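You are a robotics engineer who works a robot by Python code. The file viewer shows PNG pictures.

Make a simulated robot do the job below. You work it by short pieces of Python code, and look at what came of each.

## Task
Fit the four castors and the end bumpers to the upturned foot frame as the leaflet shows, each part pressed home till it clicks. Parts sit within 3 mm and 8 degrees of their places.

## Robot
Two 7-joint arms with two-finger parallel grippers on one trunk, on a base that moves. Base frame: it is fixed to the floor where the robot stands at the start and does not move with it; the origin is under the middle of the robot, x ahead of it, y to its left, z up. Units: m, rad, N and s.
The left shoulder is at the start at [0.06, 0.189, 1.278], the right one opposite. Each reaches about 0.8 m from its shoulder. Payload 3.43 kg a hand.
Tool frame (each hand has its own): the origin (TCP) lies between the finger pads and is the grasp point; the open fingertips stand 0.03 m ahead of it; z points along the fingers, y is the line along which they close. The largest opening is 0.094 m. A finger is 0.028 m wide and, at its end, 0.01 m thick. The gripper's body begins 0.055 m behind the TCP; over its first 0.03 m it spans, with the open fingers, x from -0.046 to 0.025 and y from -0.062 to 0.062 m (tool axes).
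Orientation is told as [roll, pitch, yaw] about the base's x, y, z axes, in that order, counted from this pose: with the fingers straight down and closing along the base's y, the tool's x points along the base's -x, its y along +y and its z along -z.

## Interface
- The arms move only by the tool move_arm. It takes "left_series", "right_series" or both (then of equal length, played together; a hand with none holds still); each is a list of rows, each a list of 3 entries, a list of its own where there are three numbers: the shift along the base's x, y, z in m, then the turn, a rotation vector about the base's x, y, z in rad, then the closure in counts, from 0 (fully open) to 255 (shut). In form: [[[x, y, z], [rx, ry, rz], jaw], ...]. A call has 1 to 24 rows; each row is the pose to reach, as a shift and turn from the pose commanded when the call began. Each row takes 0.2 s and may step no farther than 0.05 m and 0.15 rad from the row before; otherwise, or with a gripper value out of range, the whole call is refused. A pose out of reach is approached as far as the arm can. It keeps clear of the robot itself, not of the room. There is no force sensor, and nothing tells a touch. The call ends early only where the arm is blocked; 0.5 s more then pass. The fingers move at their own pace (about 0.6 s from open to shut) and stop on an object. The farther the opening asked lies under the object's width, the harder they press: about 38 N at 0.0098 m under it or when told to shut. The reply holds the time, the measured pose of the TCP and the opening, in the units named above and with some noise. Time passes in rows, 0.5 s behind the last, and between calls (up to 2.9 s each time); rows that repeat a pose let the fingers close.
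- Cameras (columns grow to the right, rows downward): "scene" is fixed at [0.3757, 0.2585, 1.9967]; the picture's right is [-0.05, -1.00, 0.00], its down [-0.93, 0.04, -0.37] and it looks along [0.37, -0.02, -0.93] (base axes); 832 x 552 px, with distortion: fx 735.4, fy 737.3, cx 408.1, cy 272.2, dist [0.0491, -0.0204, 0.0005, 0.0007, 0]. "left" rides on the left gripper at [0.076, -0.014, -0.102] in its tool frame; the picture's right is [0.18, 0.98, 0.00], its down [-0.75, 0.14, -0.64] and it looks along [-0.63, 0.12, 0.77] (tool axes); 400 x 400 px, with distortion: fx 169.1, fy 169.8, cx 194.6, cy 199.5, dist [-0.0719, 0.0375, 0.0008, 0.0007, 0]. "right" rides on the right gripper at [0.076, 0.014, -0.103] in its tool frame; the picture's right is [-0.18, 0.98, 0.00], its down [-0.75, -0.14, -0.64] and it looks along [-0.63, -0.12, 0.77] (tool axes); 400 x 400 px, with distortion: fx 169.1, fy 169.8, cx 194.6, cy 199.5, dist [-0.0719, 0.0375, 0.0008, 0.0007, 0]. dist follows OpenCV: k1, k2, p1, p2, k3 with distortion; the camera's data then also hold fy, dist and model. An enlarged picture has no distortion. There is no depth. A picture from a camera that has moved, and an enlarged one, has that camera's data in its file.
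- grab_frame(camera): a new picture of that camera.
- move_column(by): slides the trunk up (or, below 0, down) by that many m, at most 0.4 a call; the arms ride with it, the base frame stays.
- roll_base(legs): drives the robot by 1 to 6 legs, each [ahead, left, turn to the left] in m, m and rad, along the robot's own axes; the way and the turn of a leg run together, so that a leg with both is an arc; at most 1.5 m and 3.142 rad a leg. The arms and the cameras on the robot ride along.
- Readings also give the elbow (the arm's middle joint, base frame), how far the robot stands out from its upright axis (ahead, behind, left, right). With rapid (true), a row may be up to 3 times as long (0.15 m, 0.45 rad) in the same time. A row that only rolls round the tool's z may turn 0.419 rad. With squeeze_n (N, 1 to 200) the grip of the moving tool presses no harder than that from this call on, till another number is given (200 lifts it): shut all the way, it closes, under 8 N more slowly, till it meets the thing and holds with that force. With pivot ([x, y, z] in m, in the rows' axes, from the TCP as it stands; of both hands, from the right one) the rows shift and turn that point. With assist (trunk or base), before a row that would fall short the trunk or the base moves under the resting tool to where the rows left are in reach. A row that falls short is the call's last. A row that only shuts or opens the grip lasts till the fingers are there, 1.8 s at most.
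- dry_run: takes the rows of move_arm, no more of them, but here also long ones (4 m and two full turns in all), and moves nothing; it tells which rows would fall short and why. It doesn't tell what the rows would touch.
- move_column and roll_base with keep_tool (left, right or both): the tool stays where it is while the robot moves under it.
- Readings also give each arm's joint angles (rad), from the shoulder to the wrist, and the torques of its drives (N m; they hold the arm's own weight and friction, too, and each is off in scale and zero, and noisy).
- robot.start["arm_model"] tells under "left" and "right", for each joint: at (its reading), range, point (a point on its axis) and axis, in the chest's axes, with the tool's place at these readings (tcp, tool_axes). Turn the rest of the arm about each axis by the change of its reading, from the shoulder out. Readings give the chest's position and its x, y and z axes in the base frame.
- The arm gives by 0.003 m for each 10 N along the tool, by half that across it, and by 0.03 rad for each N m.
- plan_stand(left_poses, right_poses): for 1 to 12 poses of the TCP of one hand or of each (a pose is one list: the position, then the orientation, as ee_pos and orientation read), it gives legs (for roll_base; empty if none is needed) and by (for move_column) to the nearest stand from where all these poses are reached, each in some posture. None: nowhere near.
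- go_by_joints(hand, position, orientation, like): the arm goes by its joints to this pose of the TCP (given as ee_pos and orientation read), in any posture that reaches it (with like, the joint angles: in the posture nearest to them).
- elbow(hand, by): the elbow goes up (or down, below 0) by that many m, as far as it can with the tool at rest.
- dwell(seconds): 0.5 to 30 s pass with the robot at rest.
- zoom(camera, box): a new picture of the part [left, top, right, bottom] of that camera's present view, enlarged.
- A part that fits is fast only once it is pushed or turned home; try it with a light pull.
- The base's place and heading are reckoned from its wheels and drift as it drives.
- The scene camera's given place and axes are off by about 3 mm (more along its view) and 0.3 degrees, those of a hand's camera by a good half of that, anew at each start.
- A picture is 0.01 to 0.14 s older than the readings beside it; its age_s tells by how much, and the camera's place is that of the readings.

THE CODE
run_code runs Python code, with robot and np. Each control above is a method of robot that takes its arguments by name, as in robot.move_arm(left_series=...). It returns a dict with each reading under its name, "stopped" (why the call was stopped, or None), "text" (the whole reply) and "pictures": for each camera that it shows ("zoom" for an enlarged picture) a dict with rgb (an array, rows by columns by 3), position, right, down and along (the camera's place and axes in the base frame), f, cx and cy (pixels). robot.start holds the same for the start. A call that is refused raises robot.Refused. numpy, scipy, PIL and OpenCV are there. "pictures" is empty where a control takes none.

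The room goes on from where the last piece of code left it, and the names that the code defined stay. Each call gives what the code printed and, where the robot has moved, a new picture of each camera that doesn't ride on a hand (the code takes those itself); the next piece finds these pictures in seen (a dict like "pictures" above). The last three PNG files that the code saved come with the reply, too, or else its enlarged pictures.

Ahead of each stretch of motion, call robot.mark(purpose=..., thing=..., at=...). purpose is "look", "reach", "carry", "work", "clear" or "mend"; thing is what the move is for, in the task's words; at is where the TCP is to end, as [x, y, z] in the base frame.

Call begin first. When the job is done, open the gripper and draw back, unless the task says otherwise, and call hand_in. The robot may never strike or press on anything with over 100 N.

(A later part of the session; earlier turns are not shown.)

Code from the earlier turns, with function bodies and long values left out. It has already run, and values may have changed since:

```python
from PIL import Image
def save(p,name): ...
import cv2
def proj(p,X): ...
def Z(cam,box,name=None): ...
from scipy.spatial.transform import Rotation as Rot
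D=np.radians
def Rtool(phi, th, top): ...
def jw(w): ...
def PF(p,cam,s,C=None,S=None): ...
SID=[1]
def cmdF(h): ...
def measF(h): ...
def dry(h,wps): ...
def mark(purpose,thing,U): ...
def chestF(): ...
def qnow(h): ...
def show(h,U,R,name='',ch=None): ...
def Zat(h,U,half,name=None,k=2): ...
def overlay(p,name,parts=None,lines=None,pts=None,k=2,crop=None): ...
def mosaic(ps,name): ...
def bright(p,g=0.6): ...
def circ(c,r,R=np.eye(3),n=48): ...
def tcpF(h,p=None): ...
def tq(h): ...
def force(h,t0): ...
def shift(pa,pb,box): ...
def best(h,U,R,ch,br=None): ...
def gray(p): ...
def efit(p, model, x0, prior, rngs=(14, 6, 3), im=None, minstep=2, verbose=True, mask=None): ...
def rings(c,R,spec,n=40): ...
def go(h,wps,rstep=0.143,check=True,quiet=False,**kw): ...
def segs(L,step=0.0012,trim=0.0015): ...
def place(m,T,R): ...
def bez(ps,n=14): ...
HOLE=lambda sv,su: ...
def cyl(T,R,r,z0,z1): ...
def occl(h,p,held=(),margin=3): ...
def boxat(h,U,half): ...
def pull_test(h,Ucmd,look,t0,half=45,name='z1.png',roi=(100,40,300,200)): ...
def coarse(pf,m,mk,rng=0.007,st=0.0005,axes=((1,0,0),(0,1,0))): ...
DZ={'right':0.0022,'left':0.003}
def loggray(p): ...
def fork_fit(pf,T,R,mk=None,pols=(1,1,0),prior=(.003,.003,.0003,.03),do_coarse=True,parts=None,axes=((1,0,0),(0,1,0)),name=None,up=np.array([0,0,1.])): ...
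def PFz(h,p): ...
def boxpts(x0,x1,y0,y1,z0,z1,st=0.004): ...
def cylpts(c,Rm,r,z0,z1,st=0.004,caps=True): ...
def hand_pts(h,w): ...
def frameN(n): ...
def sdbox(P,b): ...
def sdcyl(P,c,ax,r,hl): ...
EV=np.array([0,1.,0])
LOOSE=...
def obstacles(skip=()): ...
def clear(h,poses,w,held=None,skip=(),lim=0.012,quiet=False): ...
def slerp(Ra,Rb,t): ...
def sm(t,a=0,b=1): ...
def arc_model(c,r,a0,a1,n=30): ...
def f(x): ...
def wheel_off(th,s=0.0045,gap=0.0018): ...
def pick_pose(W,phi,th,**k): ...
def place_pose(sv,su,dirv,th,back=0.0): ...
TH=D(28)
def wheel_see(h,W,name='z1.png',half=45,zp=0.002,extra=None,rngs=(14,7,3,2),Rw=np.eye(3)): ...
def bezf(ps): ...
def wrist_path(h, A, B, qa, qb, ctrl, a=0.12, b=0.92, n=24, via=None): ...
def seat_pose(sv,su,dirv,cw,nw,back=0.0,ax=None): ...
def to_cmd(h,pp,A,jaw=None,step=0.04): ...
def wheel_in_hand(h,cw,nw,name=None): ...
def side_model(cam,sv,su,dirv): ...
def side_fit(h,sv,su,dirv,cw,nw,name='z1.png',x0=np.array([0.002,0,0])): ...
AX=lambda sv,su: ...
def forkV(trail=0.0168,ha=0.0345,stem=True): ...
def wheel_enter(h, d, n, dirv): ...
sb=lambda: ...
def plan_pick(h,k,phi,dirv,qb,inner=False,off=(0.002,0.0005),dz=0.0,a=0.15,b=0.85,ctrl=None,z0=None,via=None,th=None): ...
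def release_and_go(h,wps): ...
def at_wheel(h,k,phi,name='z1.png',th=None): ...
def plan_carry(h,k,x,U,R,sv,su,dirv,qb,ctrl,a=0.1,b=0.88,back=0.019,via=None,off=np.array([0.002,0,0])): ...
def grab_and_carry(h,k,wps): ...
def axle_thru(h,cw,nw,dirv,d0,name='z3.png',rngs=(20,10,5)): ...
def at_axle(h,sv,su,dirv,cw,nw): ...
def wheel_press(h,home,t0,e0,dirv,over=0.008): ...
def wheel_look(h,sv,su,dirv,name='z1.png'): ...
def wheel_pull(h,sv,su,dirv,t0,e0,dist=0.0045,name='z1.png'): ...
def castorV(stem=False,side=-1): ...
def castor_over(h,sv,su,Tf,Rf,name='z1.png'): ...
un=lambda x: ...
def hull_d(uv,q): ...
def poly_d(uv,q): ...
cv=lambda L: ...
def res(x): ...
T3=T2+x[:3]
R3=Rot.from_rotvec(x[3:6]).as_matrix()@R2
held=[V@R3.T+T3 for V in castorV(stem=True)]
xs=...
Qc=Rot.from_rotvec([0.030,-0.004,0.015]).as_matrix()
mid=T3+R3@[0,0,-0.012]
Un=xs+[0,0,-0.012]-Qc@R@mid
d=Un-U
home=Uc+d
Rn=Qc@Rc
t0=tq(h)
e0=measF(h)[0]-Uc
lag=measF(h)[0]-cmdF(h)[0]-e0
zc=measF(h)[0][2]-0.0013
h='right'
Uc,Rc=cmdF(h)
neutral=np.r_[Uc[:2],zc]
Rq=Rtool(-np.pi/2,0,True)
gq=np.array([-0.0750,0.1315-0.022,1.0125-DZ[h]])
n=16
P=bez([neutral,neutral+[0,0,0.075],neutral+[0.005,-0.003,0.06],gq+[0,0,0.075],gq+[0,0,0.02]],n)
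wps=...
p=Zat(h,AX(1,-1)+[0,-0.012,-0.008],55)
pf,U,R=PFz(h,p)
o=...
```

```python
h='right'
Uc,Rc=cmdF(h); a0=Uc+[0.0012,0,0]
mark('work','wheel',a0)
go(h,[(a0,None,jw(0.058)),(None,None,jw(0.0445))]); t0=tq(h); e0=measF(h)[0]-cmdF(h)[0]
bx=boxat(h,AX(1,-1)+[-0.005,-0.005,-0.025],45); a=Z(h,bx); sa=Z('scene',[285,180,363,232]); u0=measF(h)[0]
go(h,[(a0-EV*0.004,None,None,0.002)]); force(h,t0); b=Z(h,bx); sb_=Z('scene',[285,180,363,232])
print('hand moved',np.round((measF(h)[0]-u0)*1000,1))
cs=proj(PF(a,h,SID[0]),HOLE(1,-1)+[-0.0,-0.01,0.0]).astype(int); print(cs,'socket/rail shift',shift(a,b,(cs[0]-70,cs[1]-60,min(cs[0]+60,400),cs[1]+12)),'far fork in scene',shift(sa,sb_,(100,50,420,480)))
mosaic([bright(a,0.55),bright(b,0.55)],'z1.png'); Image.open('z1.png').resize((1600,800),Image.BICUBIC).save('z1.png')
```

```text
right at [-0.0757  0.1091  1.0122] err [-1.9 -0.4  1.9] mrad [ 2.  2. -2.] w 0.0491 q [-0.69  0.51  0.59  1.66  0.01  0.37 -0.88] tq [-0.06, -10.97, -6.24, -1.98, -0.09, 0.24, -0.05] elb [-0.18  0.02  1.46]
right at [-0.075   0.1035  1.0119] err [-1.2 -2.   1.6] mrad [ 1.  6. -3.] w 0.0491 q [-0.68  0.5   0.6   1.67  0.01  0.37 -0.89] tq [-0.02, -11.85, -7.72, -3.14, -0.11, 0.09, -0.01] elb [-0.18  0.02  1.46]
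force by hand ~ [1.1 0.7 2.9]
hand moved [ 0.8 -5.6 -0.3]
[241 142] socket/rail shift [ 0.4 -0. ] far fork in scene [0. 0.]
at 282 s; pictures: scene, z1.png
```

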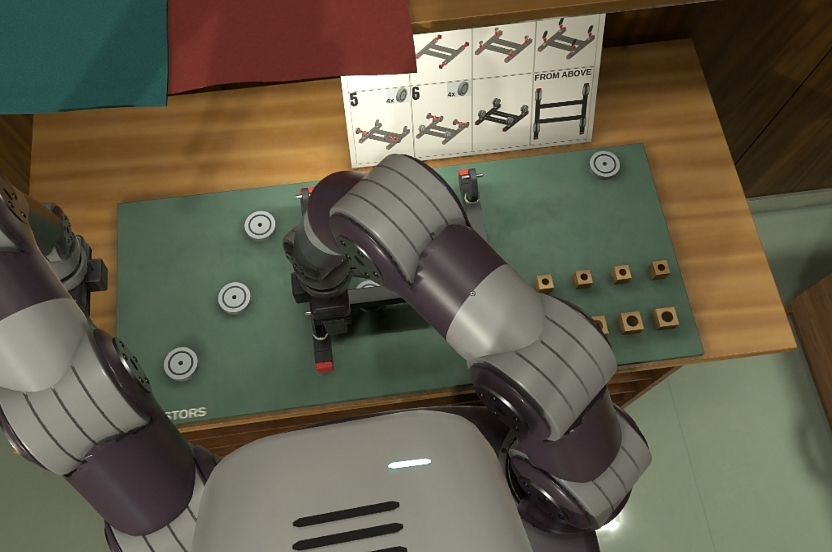

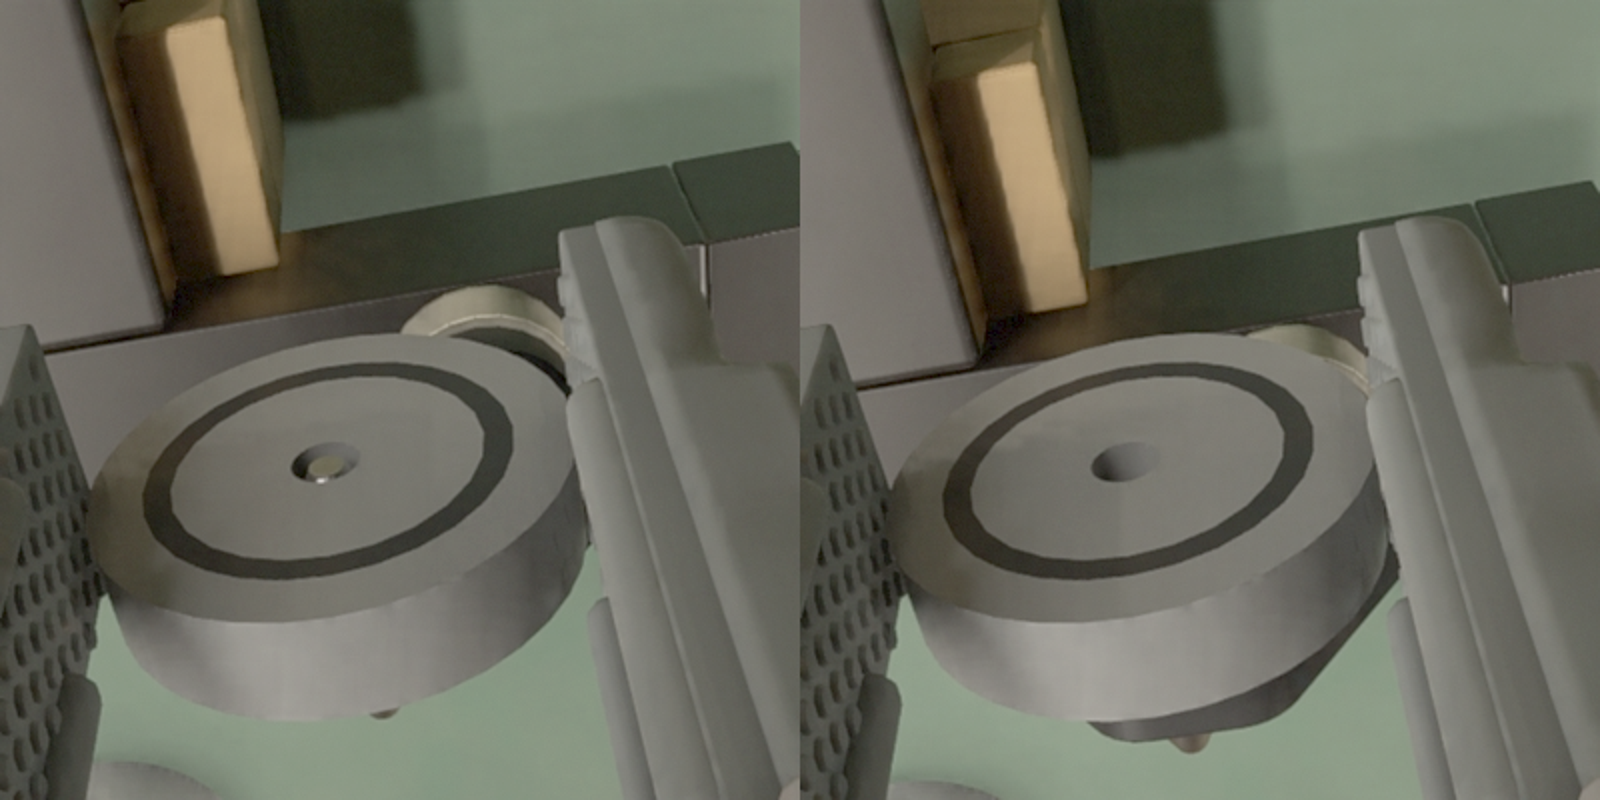

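```python
h='right'; e=EV
seat=a0.copy(); pre=seat-e*0.019
mark('mend','wheel',pre)
go(h,[(None,None,255),(pre,None,255,0.008),(pre+[0,-0.03,0.06],None,255,0.03),(pre+[0,-0.008,0.004],None,255,0.03),(pre,None,255,0.01)]); t0=tq(h); e0=measF(h)[0]-cmdF(h)[0]
# wheel in the hand, then the frame around the socket
cq=np.array([-0.0101,0,0.025]); nq=np.array([-1.,0,0])
cq,nq=wheel_in_hand(h,cq,nq,'z2.png'); print(cq,nq)
p=Zat(h,AX(1,-1)+[0,-0.02,-0.015],60); pf,U,R=PFz(h,p); held=[cyl(cq,frameN(nq),0.025,-0.006,0.006)]
mk=occl(h,p,held)
m=segs([((-0.135,0.1175,0.9448),(-0.062,0.1175,0.9448),(0,0,1),0),((-0.135,0.1175,0.92),(-0.08,0.1175,0.92),(0,0,-1),0),((-0.0573,0.07,0.9448),(-0.0573,0.115,0.9448),(1,0,0),0),((-0.14,0.1175,0.921),(-0.14,0.1175,0.944),(1,0,0),0)])
overlay(bright(pf,0.55),'z1.png',[V+o for V in forkV(stem=False)]+[held[0]@R.T+U],k=3)
print('axle - wheel',o+[0.0168,0,0.0345]-(U+R@cq),R@nq)
```

```text
right at [-0.0748  0.091   1.0112] err [-1.   0.5  0.9] mrad [ 1.  6. -3.] w 0.0488 q [-0.65  0.48  0.61  1.7   0.    0.35 -0.92] tq [0.61, -11.79, -7.6, -2.96, 0.0, 0.04, -0.05] elb [-0.17  0.02  1.46]
efit d [-0.21 -0.    0.79  4.21] n 162 / 180 med px 0.59
[-0.0103 -0.      0.0258] [-1.      0.      0.0042]
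axle - wheel [0.0022 0.0301 0.0008] [ 0.0027  1.     -0.0037]
at 285 s; pictures: scene, z2.png, z1.png
```

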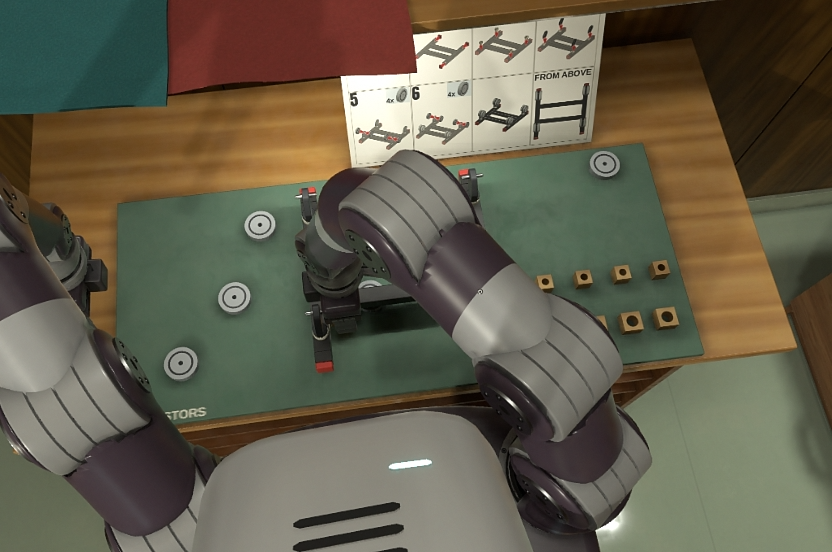

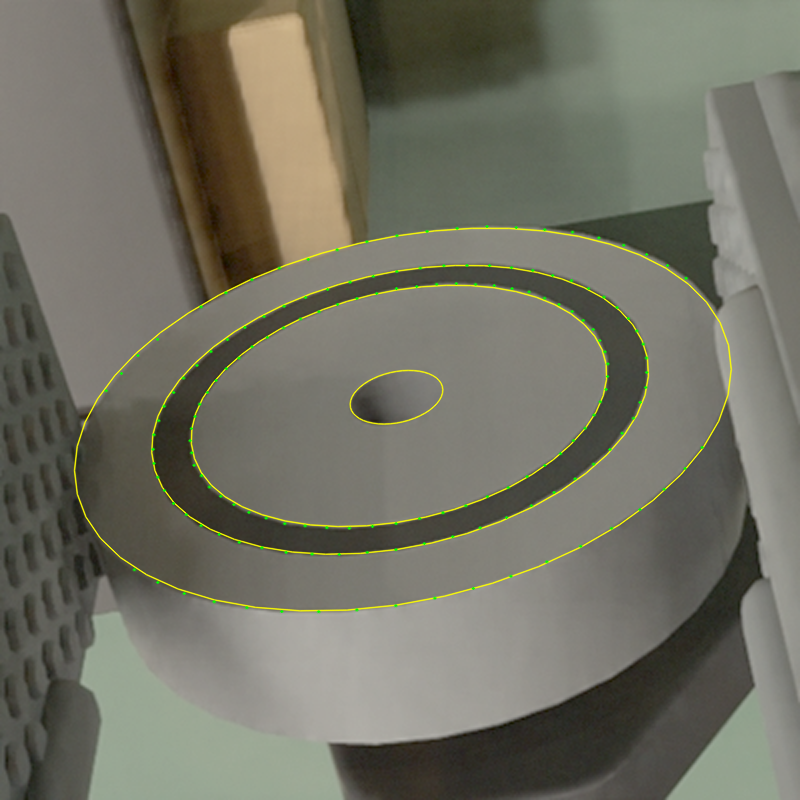

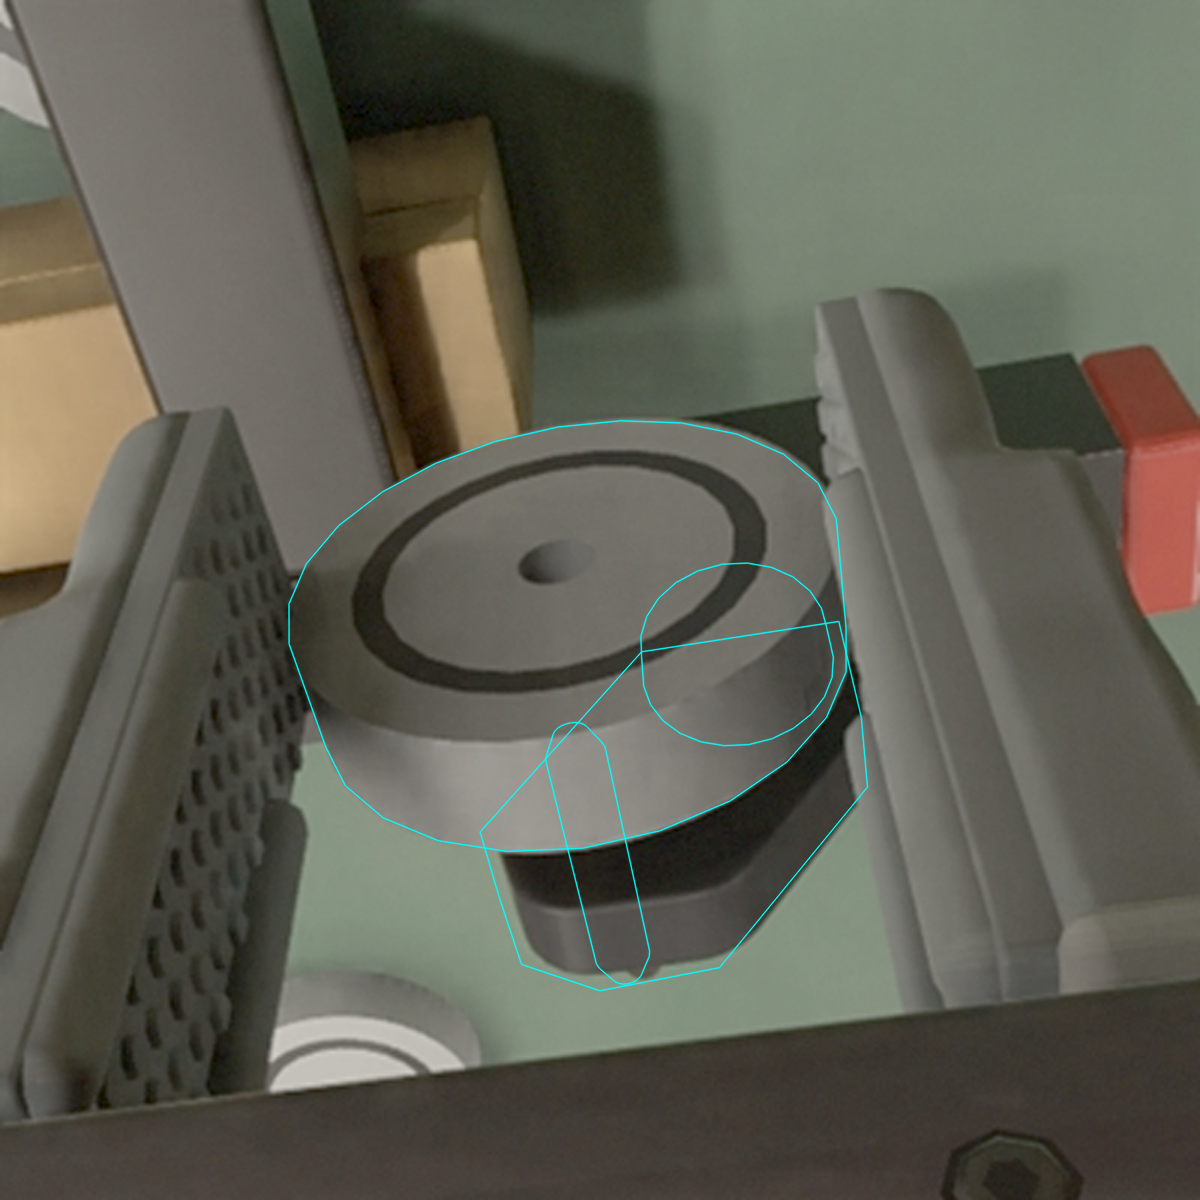

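```python
h='right'; e=EV
home=seat+[0.0006,0,0]
mark('mend','wheel',home)
go(h,[(home-e*0.015,None,255,0.005),(home-e*0.006,None,255,0.005)]); F=force(h,t0); lag=measF(h)[0]-cmdF(h)[0]-e0; print(np.round(lag*1000,1))
if lag[1]>-0.003:
    go(h,[(home-e*0.001,None,255,0.005),(home+e*0.005,None,255,0.003)]); F=force(h,t0); lag=measF(h)[0]-cmdF(h)[0]-e0; print(np.round(lag*1000,1))
a=Z(h,bx); save(bright(a,0.55),'z1.png'); Image.open('z1.png').resize((800,800),Image.BICUBIC).save('z1.png')
```

```text
right at [-0.0748  0.1053  1.0109] err [-1.6  1.8  0.6] mrad [-1.  8. -3.] w 0.0488 q [-0.68  0.5   0.6   1.67  0.01  0.37 -0.89] tq [0.93, -12.78, -7.35, -2.69, 0.01, -0.22, -0.06] elb [-0.18  0.02  1.46]
force by hand ~ [ 0.7 -0.3 -0.1]
[-0.6  1.3 -0.3]
right at [-0.0741  0.1105  1.0125] err [-0.9 -4.   2.2] mrad [-5.  8. -3.] w 0.0488 q [-0.7   0.52  0.59  1.65 -0.    0.39 -0.86] tq [-3.45, -12.42, -9.37, -5.89, 0.69, -1.42, -0.1] elb [-0.18  0.03  1.46]
force by hand ~ [-1.2 12.7 -3.4]
[ 0.1 -4.5  1.3]
at 287 s; pictures: scene, z1.png
```

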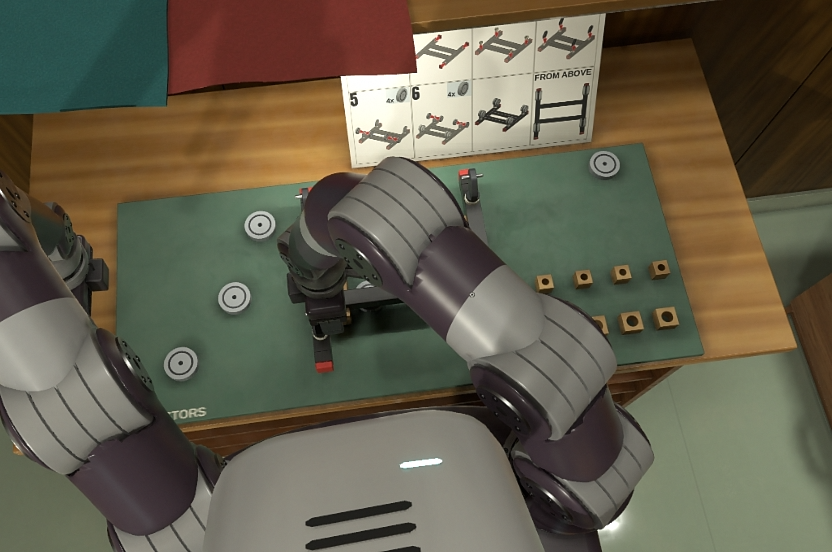

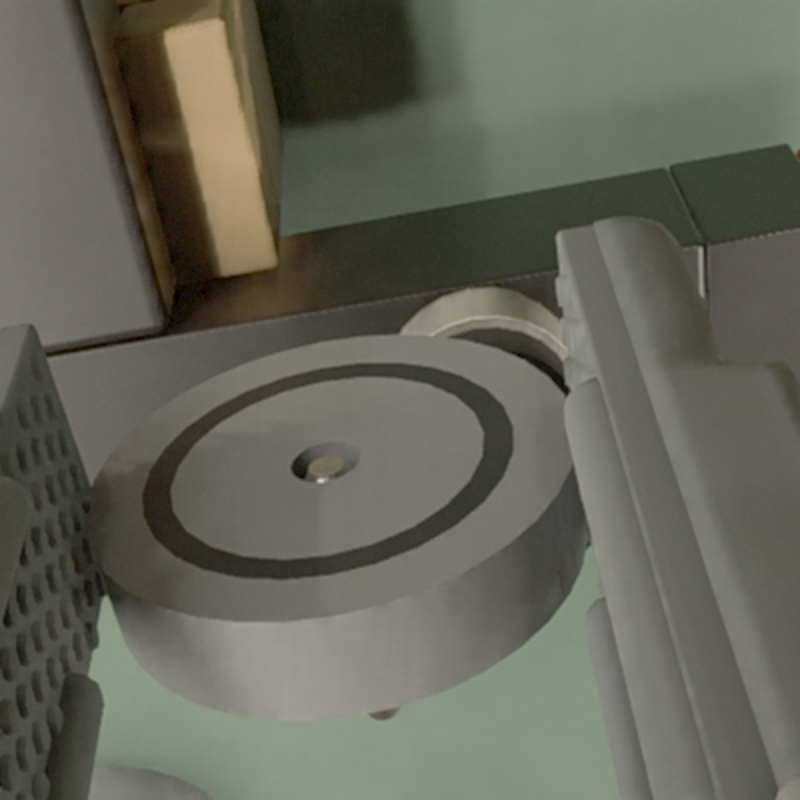

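```python
h='right'; e=EV
mark('work','wheel',home)
go(h,[(home+e*0.006,None,255,0.003)],quiet=True); force(h,t0)
a=Z(h,bx); ims=[a]
def tshift(a,b,roi,m=30):
    A=gray(a).astype(np.float32); B=gray(b).astype(np.float32); x0,y0,x1,y1=roi
    X0,Y0=max(x0-m,0),max(y0-m,0); r=cv2.matchTemplate(B[Y0:y1+m,X0:x1+m],A[y0:y1,x0:x1],cv2.TM_CCOEFF_NORMED); j,i=np.unravel_index(r.argmax(),r.shape)
    sub=lambda v,k:0.5*(v[k-1]-v[k+1])/(v[k-1]-2*v[k]+v[k+1]) if 0<k<len(v)-1 else 0
    return np.round([X0+i+sub(r[j],i)-x0,Y0+j+sub(r[:,i],j)-y0],2)
for s_ in (-0.001,-0.0022,-0.0034):
    go(h,[(home+e*s_,None,255,0.004)],quiet=True); F=force(h,t0); b=Z(h,bx); ims.append(b)
    rail=tshift(a,b,(325,70,385,112)); blk=tshift(a,b,(62,8,135,60)); print(s_,'lag',np.round((measF(h)[0]-cmdF(h)[0]-e0)*1000,1),'rail',rail,'block',blk)
    if rail[1]>3 or blk[1]-rail[1]>3: break
mosaic([bright(q,0.55) for q in ims],'z1.png')
```

```text
force by hand ~ [-1.5 12.1 -2.7]
force by hand ~ [ 1.1  0.2 -1.3]
-0.001 lag [0.2 1.3 1.2] rail [ 0.41 -0.66] block [-0.15 -0.25]
force by hand ~ [ 2.4 -5.  -1.1]
-0.0022 lag [0.2 2.4 1.2] rail [-0.17 -1.1 ] block [-0.31 -0.56]
force by hand ~ [-0.7  0.4  1.6]
-0.0034 lag [-0.1 -0.8  1.4] rail [ 3.37 12.88] block [ 5.85 15.26]
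at 289 s; pictures: scene, z1.png
```

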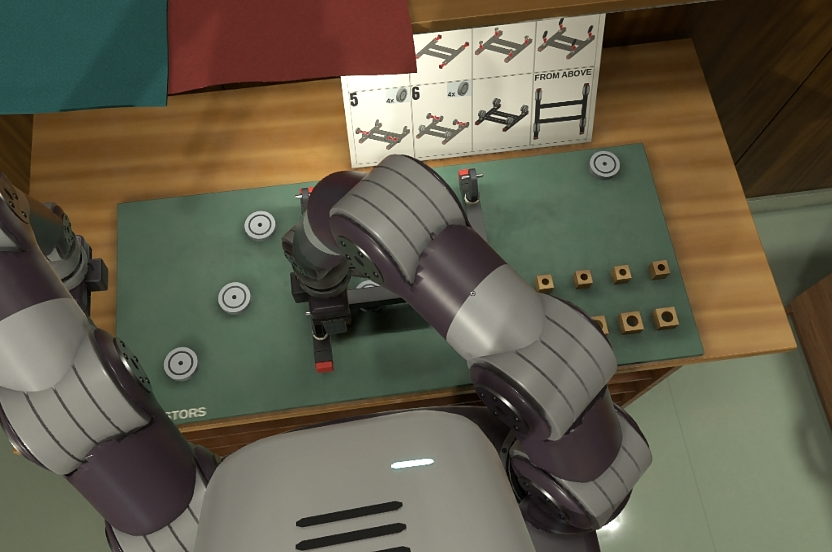

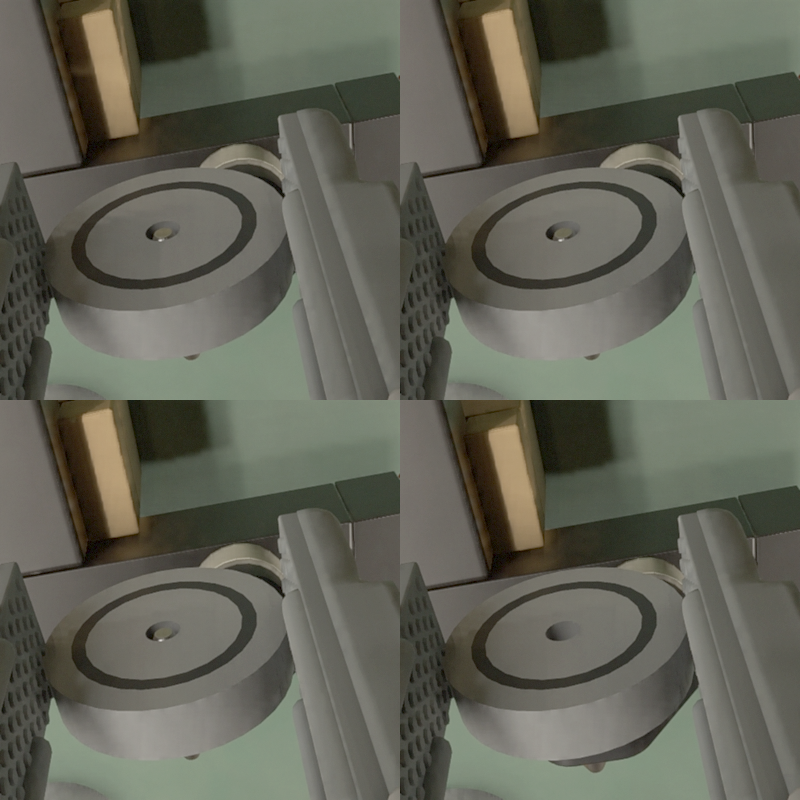

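```python
h='right'; e=EV
mark('mend','wheel',home)
go(h,[(home-e*0.018,None,255,0.006)],quiet=True); t0=tq(h); e0=measF(h)[0]-cmdF(h)[0]
go(h,[(home-e*0.006,None,255,0.005),(home-e*0.001,None,255,0.005),(home+e*0.0068,None,255,0.003)],quiet=True); force(h,t0); print('lag',np.round((measF(h)[0]-cmdF(h)[0]-e0)*1000,1))
a=Z(h,bx)
mark('work','wheel',home)
go(h,[(home,None,255,0.004),(home-e*0.0016,None,255,0.002)],quiet=True); F=force(h,t0); b=Z(h,bx)
print('lag',np.round((measF(h)[0]-cmdF(h)[0]-e0)*1000,1),'rail',tshift(a,b,(325,70,385,112)),'block',tshift(a,b,(62,8,135,60)))
mosaic([bright(a,0.55),bright(b,0.55)],'z1.png'); Image.open('z1.png').resize((1600,800),Image.BICUBIC).save('z1.png')
```

```text
force by hand ~ [-0.4 13.4 -3.7]
lag [-0.2 -6.3  0.4]
force by hand ~ [ 2.3 -1.5 -1.5]
lag [-0.1  1.8  0.3] rail [ 0.52 -0.74] block [-0.02 -0.39]
at 292 s; pictures: scene, z1.png
```

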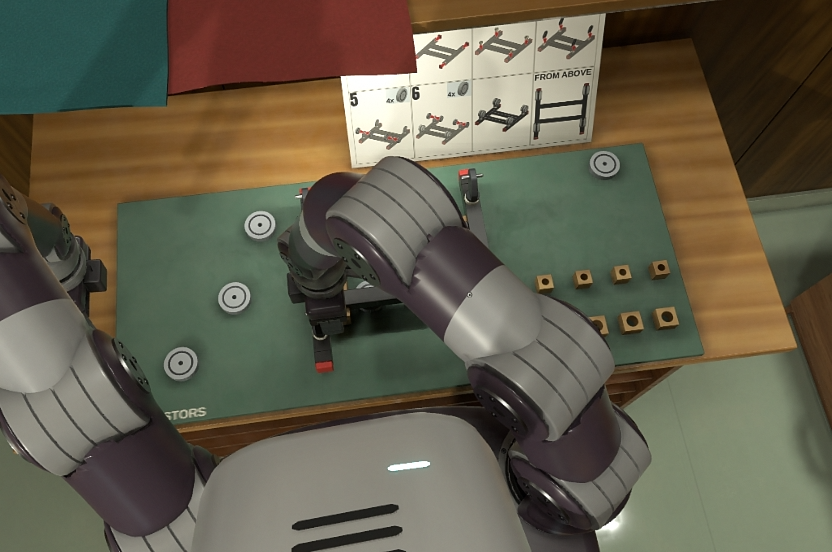

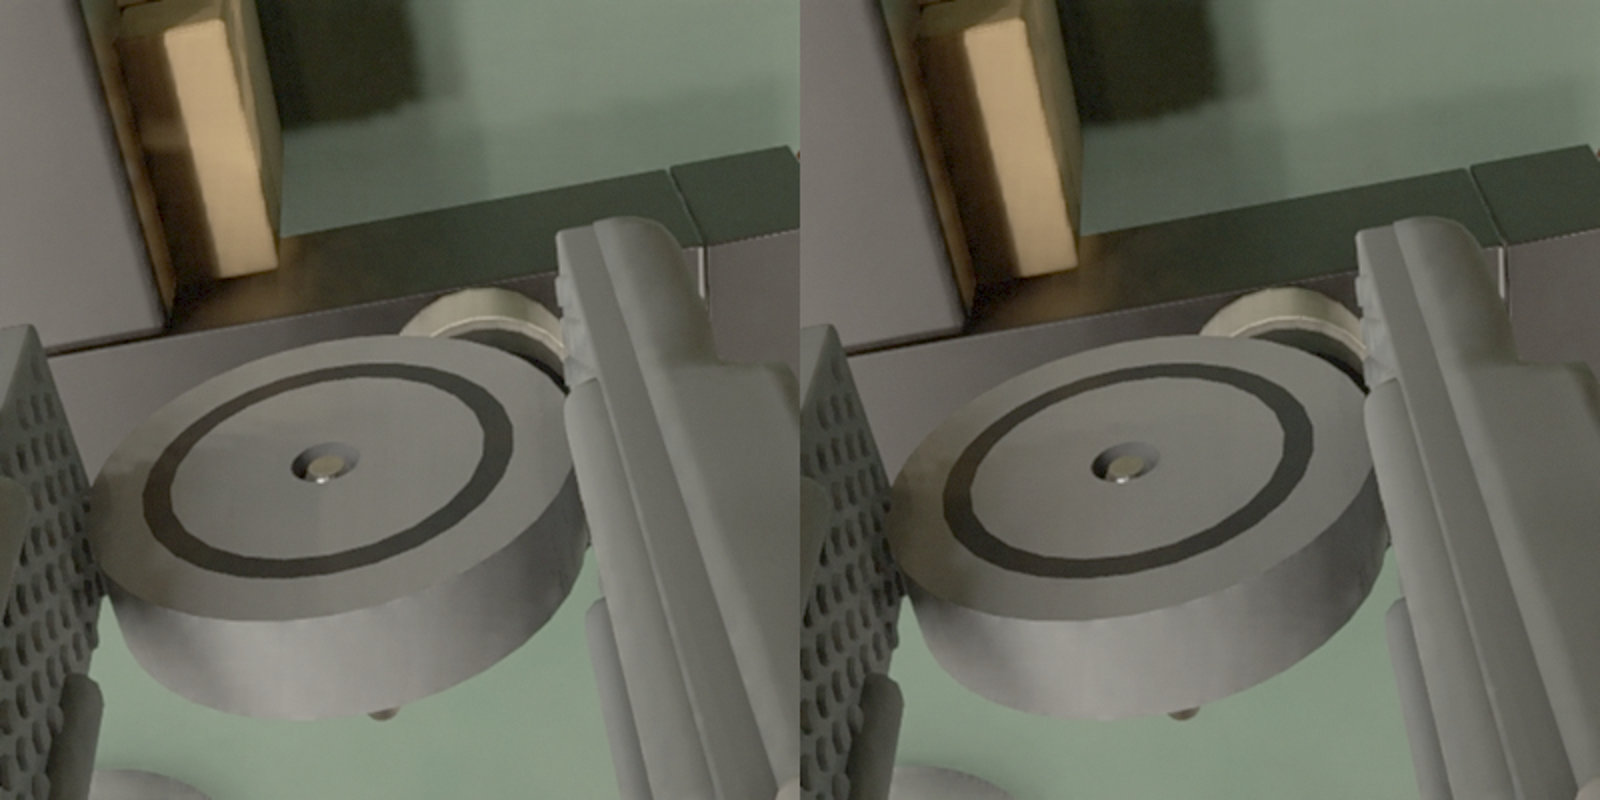

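```python
h='right'
FITTED=[(-1,-1,1),(1,-1,1)]
Uc,Rc=cmdF(h); neutral=home.copy(); A=neutral+[0,0,DZ[h]]
PH8=D(-65); B=pick_pose(np.r_[np.array(LOOSE[8])+[0.001,0.0005],0.9047],PH8,TH)
show(h,*B,'W8')
n=28; P=bez([A,A+[0,-0.01,0.07],A+[0.01,-0.06,0.09],B[0]+[-0.10,0.16,0.22],B[0]+[-0.01,0.01,0.12],B[0]+[0,0,0.05],B[0]],n)
pp=[(p_,slerp(Rc,B[1],sm((k+1)/n,0.35,0.85))) for k,p_ in enumerate(P)]
clear(h,[(u-[0.002,0.001,0],r) for u,r in pp],0.062,lim=0.025); clear(h,[(u-[0.002,0.001,0],r) for u,r in pp[4:-3]],0.062,lim=0.04)
wps=[(u-[0,0,DZ[h]],r,jw(0.062),0.02 if i<2 or i>=n-3 else 0.043) for i,(u,r) in enumerate(pp)]
dry(h,[w[:2] for w in wps[1::2]])
```

```text
W8 right 16
    [ 0.32  1.06  1.1   0.04 -0.58  0.68 -1.91] al 2.20 m 0.01 e 0.0002 0.000
    [ 0.32  1.03  0.98  0.3  -0.66  0.6  -1.82] al 2.30 m 0.26 e 0.0002 0.000
    [ 0.32  1.04  0.78  0.57 -0.76  0.52 -1.69] al 2.40 m 0.44 e 0.0002 0.000
    [ 0.32  1.13  0.48  0.89 -0.9   0.45 -1.54] al 2.50 m 0.51 e 0.0002 0.000
    [ 0.32  1.06  1.1   0.04  2.56 -0.68  1.23] al 2.20 m 0.01 e 0.0002 0.000
    [ 0.32  1.03  0.98  0.3   2.49 -0.6   1.33] al 2.30 m 0.26 e 0.0002 0.000
    [ 0.32  1.04  0.78  0.57  2.38 -0.52  1.45] al 2.40 m 0.48 e 0.0002 0.000
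    [ 0.32  1.13  0.48  0.89  2.24 -0.45  1.61] al 2.50 m 0.62 e 0.0002 0.000
  clear: fing-mat 3.5@27, fing-F1-11 4.2@0, fing-W8 4.9@27, fing-fork1-1 5.5@0, fing-leaf 16.0@27
  clear: fing-W8 25.7@20, body-shelf 32.9@16, body-sheets 36.1@6, fing-leaf 36.2@20, fing-mat 39.0@20
right dry: every row is in reach
at 292 s; pictures: scene
```

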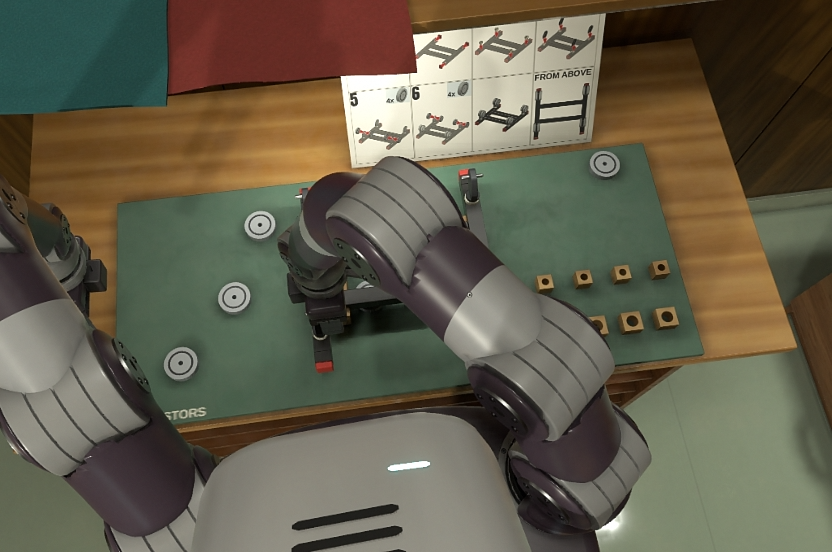

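```python
h='right'
mark('clear','wheel',wps[2][0]); go(h,[(neutral,None,255,0.01)],quiet=True) if False else None
go(h,[(neutral,None,jw(0.062),0.01)],quiet=True)
mark('reach','wheel',wps[-1][0]); go(h,wps)
x8,U8,R8,dg=at_wheel(h,8,PH8)
ps=Zat('scene',AX(1,-1),30); save(bright(ps,0.7),'z2.png')
```

```text
right at [ 0.1496 -0.3648  0.9257] err [-0.9 -0.4  0.9] mrad [ 3.  6. -6.] w 0.0619 q [ 0.32  1.14  0.44  0.93 -0.91  0.45 -1.52] tq [0.33, -17.52, -8.69, -4.09, -0.31, 0.07, -0.01] elb [-0.07 -0.22  1.31]
efit d [-0.48  0.29  0.28] n 240 / 240 med px 0.36
wheel [ 0.1507 -0.3716  0.9048] tcp [ 0.1488 -0.3657  0.9275]
to go mm (tool-azimuth axes) [-0.4 -0.8 -0.3] rot [-3. -7.  5.]
at 297 s; pictures: scene, z1.png, z2.png
```

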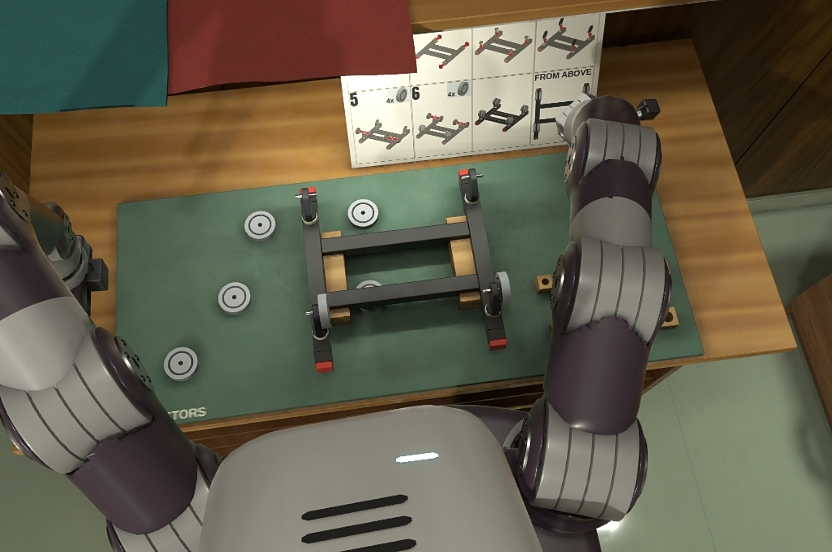

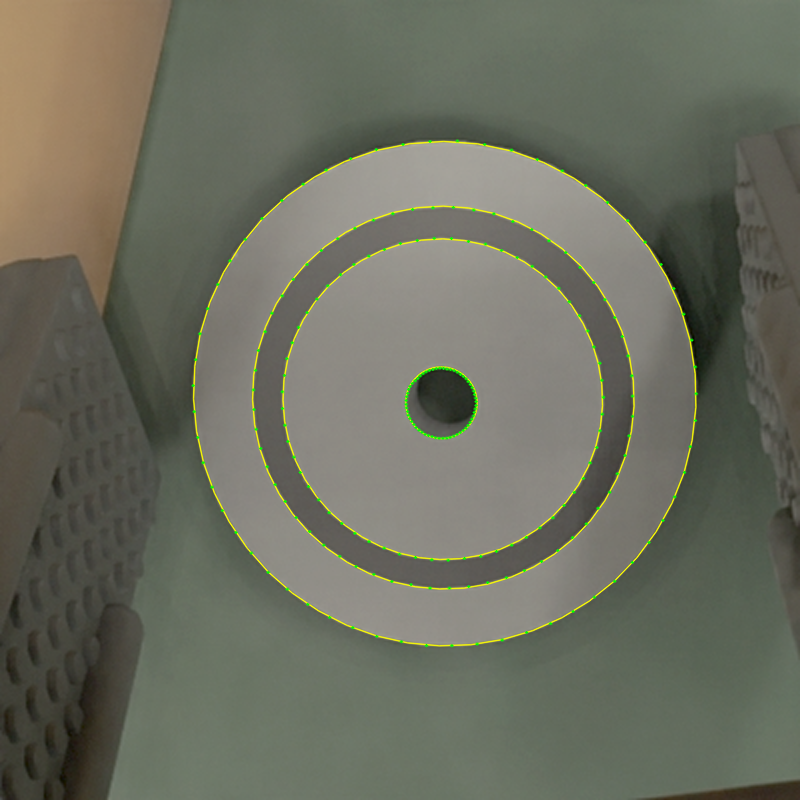

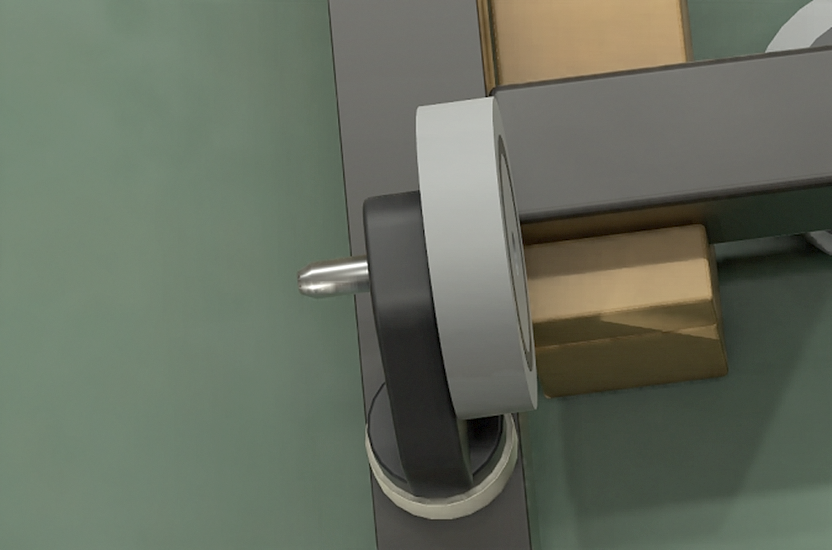

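```python
h='right'
wpsR,cwR,nwR=plan_carry(h,8,x8,U8,R8,-1,1,1,[0.45,1.36,0.14,0.95,-2.23,-1.42,0.62],lambda A,B:[A+[-0.005,0,0.08],A+[-0.05,0.04,0.11],B+[0,-0.06,0.01]],back=0.021)
h='left'; print(qnow(h))
for ph in (60,75,90,105):
    B=pick_pose(np.r_[np.array(LOOSE[3])+[0.001,0.0005],0.9047],D(ph),TH); print(ph,best(h,*B,chestF(),1))
PH3=D(90); B=pick_pose(np.r_[np.array(LOOSE[3])+[0.001,0.0005],0.9047+0.002],PH3,TH)
Uc,Rc=cmdF(h); A=Uc+[0,0,DZ[h]]; n=14; P=bez([A,A+[-0.04,-0.06,0.0],B[0]+[0,0,0.09],B[0]+[0,0,0.04],B[0]],n)
ppL=[(p_,slerp(Rc,B[1],sm((k+1)/n,0.0,0.75))) for k,p_ in enumerate(P)]
clear(h,ppL,0.064,lim=0.025)
wpsL=[(u-[0,0,DZ[h]],r,jw(0.064),0.02 if i>=n-3 else 0.04) for i,(u,r) in enumerate(ppL)]
dry(h,[w[:2] for w in wpsL])
```

```text
q [ 0.32  1.02  0.5   0.98 -0.89  0.46 -1.54] -> [ 0.53  1.5   0.18  0.57 -2.27 -1.63  0.73]
  clear: wheel-axle-11 8.5@28, wheel-mat 11.6@0, fing-mat 14.1@0, wheel-sock-11 15.4@28, wheel-fork-11 20.5@28, wheel-rail-1 21.8@28, fing-fork-11 23.3@28, fing-axle-11 24.5@28
right dry: every row is in reach
[ 0.459  0.677  0.115  2.    -0.414  0.309 -1.644]
60 [ 0.04  0.38  1.26  1.66 -2.35  0.59  0.24] al 3.30 m 0.37 n 11
75 [-0.01  0.45  1.16  1.64 -2.02  0.53  0.21] al 3.25 m 0.43 n 11
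90 [-0.02  0.45  1.18  1.53 -1.57  0.49  0.02] al 3.15 m 0.47 n 10
105 [-0.01  0.97  0.32  2.02 -1.61  0.47  0.35] al 3.30 m 0.49 n 9
  clear: fing-mat 5.5@13, fing-W3 6.0@13
left dry: every row is in reach
at 297 s; pictures: scene
```

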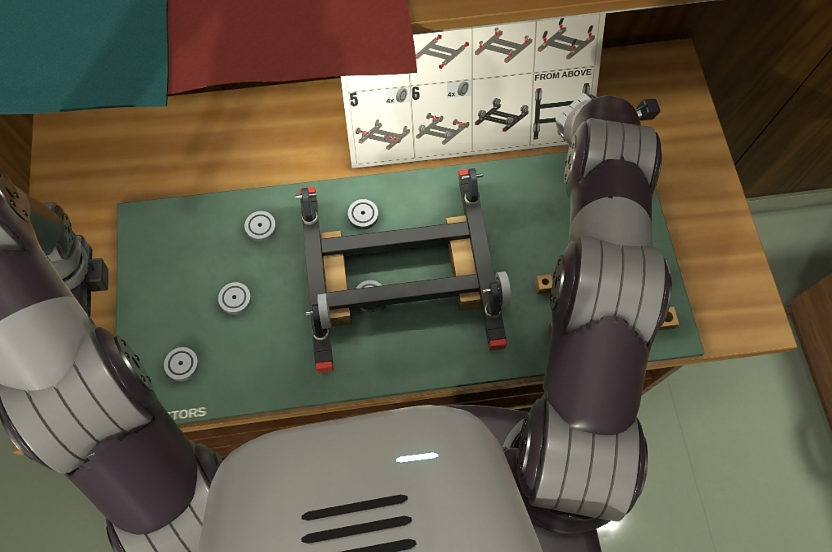

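```python
grab_and_carry('right',8,wpsR)
h='left'; mark('reach','wheel',wpsL[-1][0]); go(h,wpsL)
x,U,R,dg=at_wheel(h,3,PH3); print('cmd',cmdF(h)[0])
```

```text
width 0.0487
right at [ 0.1117 -0.1903  0.9921] err [-2.2  0.9  0.7] mrad [ 4.  2. -3.] w 0.0487 q [ 0.49  1.61 -0.21  1.   -2.24 -1.51  0.64] tq [0.67, -17.1, -8.91, -4.01, 0.5, -0.91, 0.02] elb [-0.07 -0.27  1.26]
left at [-0.1009  0.3427  0.9267] err [-1.4  0.   0.7] mrad [-2. -1. -6.] w 0.0639 q [-0.01  0.41  1.22  1.52 -1.57  0.48  0.01] tq [0.17, -8.86, -6.25, -0.93, -0.03, 0.52, -0.01] elb [-0.14  0.25  1.38]
efit d [-0.25  0.17  1.92] n 237 / 240 med px 0.34
wheel [-0.0997  0.3499  0.9064] tcp [-0.1035  0.3444  0.9301]
to go mm (tool-azimuth axes) [-1.  -3.7 -1.3] rot [ 5. -1.  3.]
cmd [-0.0995  0.3427  0.9261]
at 304 s; pictures: scene, z1.png
```

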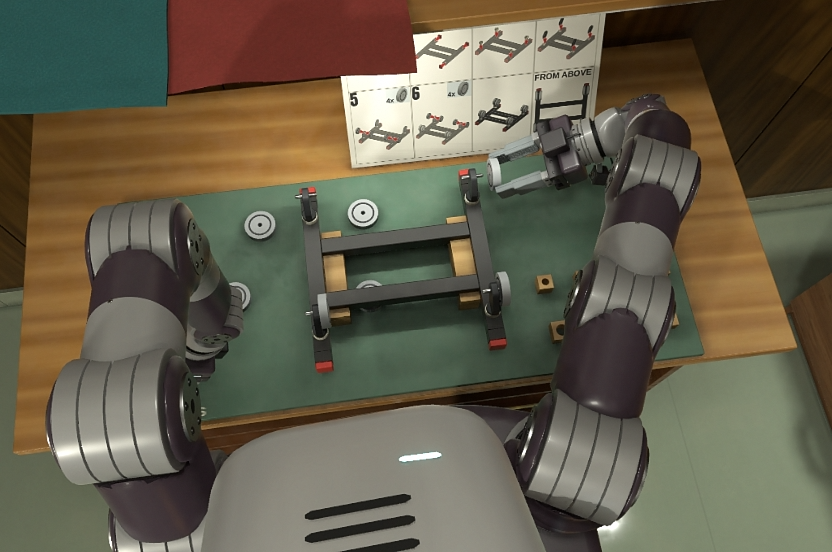

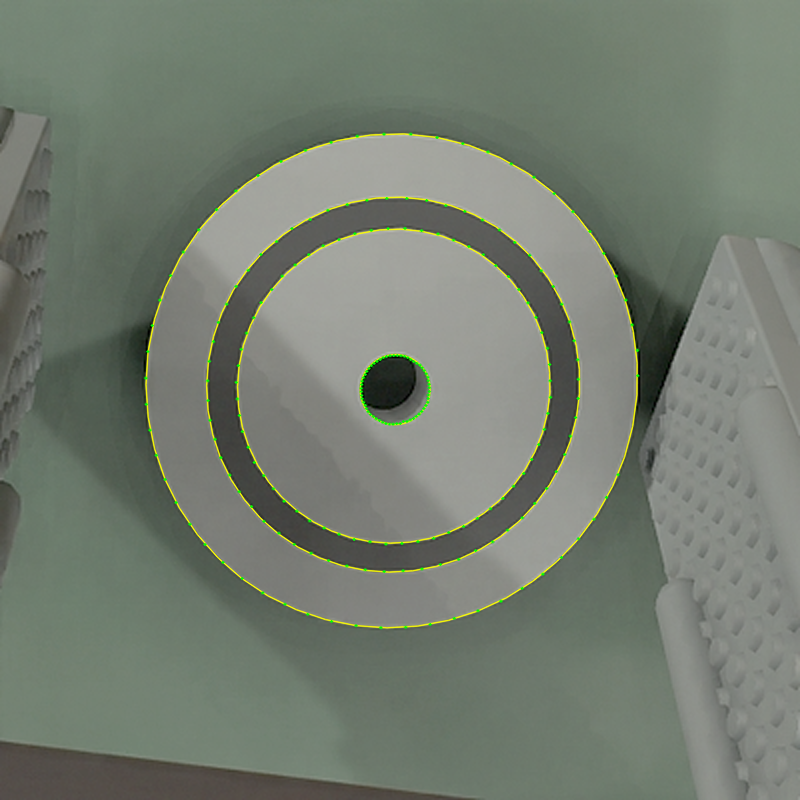

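```python
h='left'
Uc,Rc=cmdF(h); mark('reach','wheel',Uc+dg); go(h,[(Uc+dg,None,jw(0.058))],quiet=True)
U=U+dg
OFFL=np.array([0.0045,0,0])
wps,cw,nw=plan_carry(h,3,x,U,R,1,-1,-1,[0.33,0.78,0.67,1.74,-1.87,-1.03,-0.07],lambda A,B:[A+[0,0,0.08],A+[0.01,-0.05,0.11],B+[0,0.06,0.01]],back=0.021,off=OFFL)
grab_and_carry(h,3,wps)
def side_fit(h,sv,su,dirv,cw,nw,name='z1.png',x0=np.array([0.002,0,0])):
    p=Zat(h,HOLE(sv,su)+[0.008,0,0.028],42); pf=PF(p,h,SID[0]); U,R=tcpF(h,p)
    held=[cyl(cw,frameN(nw),0.025,-0.006,0.006)]; mk=occl(h,p,held); m=side_model(pf['position'],sv,su,dirv)
    x=x0+coarse(pf,place(m,x0,np.eye(3)),mk,rng=0.005,axes=((1,0,0),(0,0,1)))
    y=efit(pf,lambda y:place(m,np.array([y[0],x0[1],y[1]]),np.eye(3)),x[[0,2]],[.003,.003],rngs=(5,3,2),mask=mk,im=loggray(pf),minstep=1.5); x=np.array([y[0],x0[1],y[1]])
    ax=AX(sv,su)+x; Wc=U+R@cw; n=R@nw; Rw=frameN(n)
    if name: overlay(bright(pf,0.55),name,[V+HOLE(sv,su)+[0,0,0.008]+x for V in forkV(stem=False)],lines=[circ(Wc-n*0.006,0.00355,Rw),circ(Wc+n*0.006,0.00355,Rw),circ(Wc-n*0.006,0.025,Rw)],pts=efit.pts,k=2)
    print('frame shift',np.round(x*1000,1),'axle-wheel',np.round((ax-Wc)*1000,1),'wheel axis',np.round(n,3))
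    return ax-Wc,n,pf,x
cw,nw,d,d2,n=at_axle(h,1,-1,-1,cw,nw)
```

```text
q [-0.02  0.31  1.17  1.61 -1.48  0.48 -0.09] -> [ 0.49  0.89  0.54  1.72 -2.06 -1.08 -0.01]
  clear: wheel-axle1-1 8.5@28, wheel-mat 13.3@0, wheel-sock1-1 15.4@28, fing-mat 15.5@0, wheel-fork1-1 20.5@28, wheel-rail1 21.8@28, fing-fork1-1 22.8@28, fing-axle1-1 24.5@28
left dry: every row is in reach
width 0.0483
left at [-0.0757  0.1929  0.9921] err [-2.   2.1  1.1] mrad [-0.  3.  1.] w 0.0483 q [ 0.41  0.91  0.54  1.75 -1.96 -1.07 -0.06] tq [0.34, -11.38, -5.88, -0.44, -0.07, -1.07, 0.02] elb [-0.09  0.37  1.36]
efit d [ 0.3   0.01  0.23 -3.07] n 162 / 180 med px 0.34
efit d [-0.59 -0.1 ] n 121 / 146 med px 0.30
frame shift [ 2.4  0.  -1.1] axle-wheel [  0.2 -35.5   0.8] wheel axis [ 0.001 -1.     0.007]
efit d [1.08 0.53] n 47 / 90 med px 2.83
axle-wheel through the hole [  1.26 -35.5    1.35]
at 309 s; pictures: scene, z1.png, z3.png, z2.png
```

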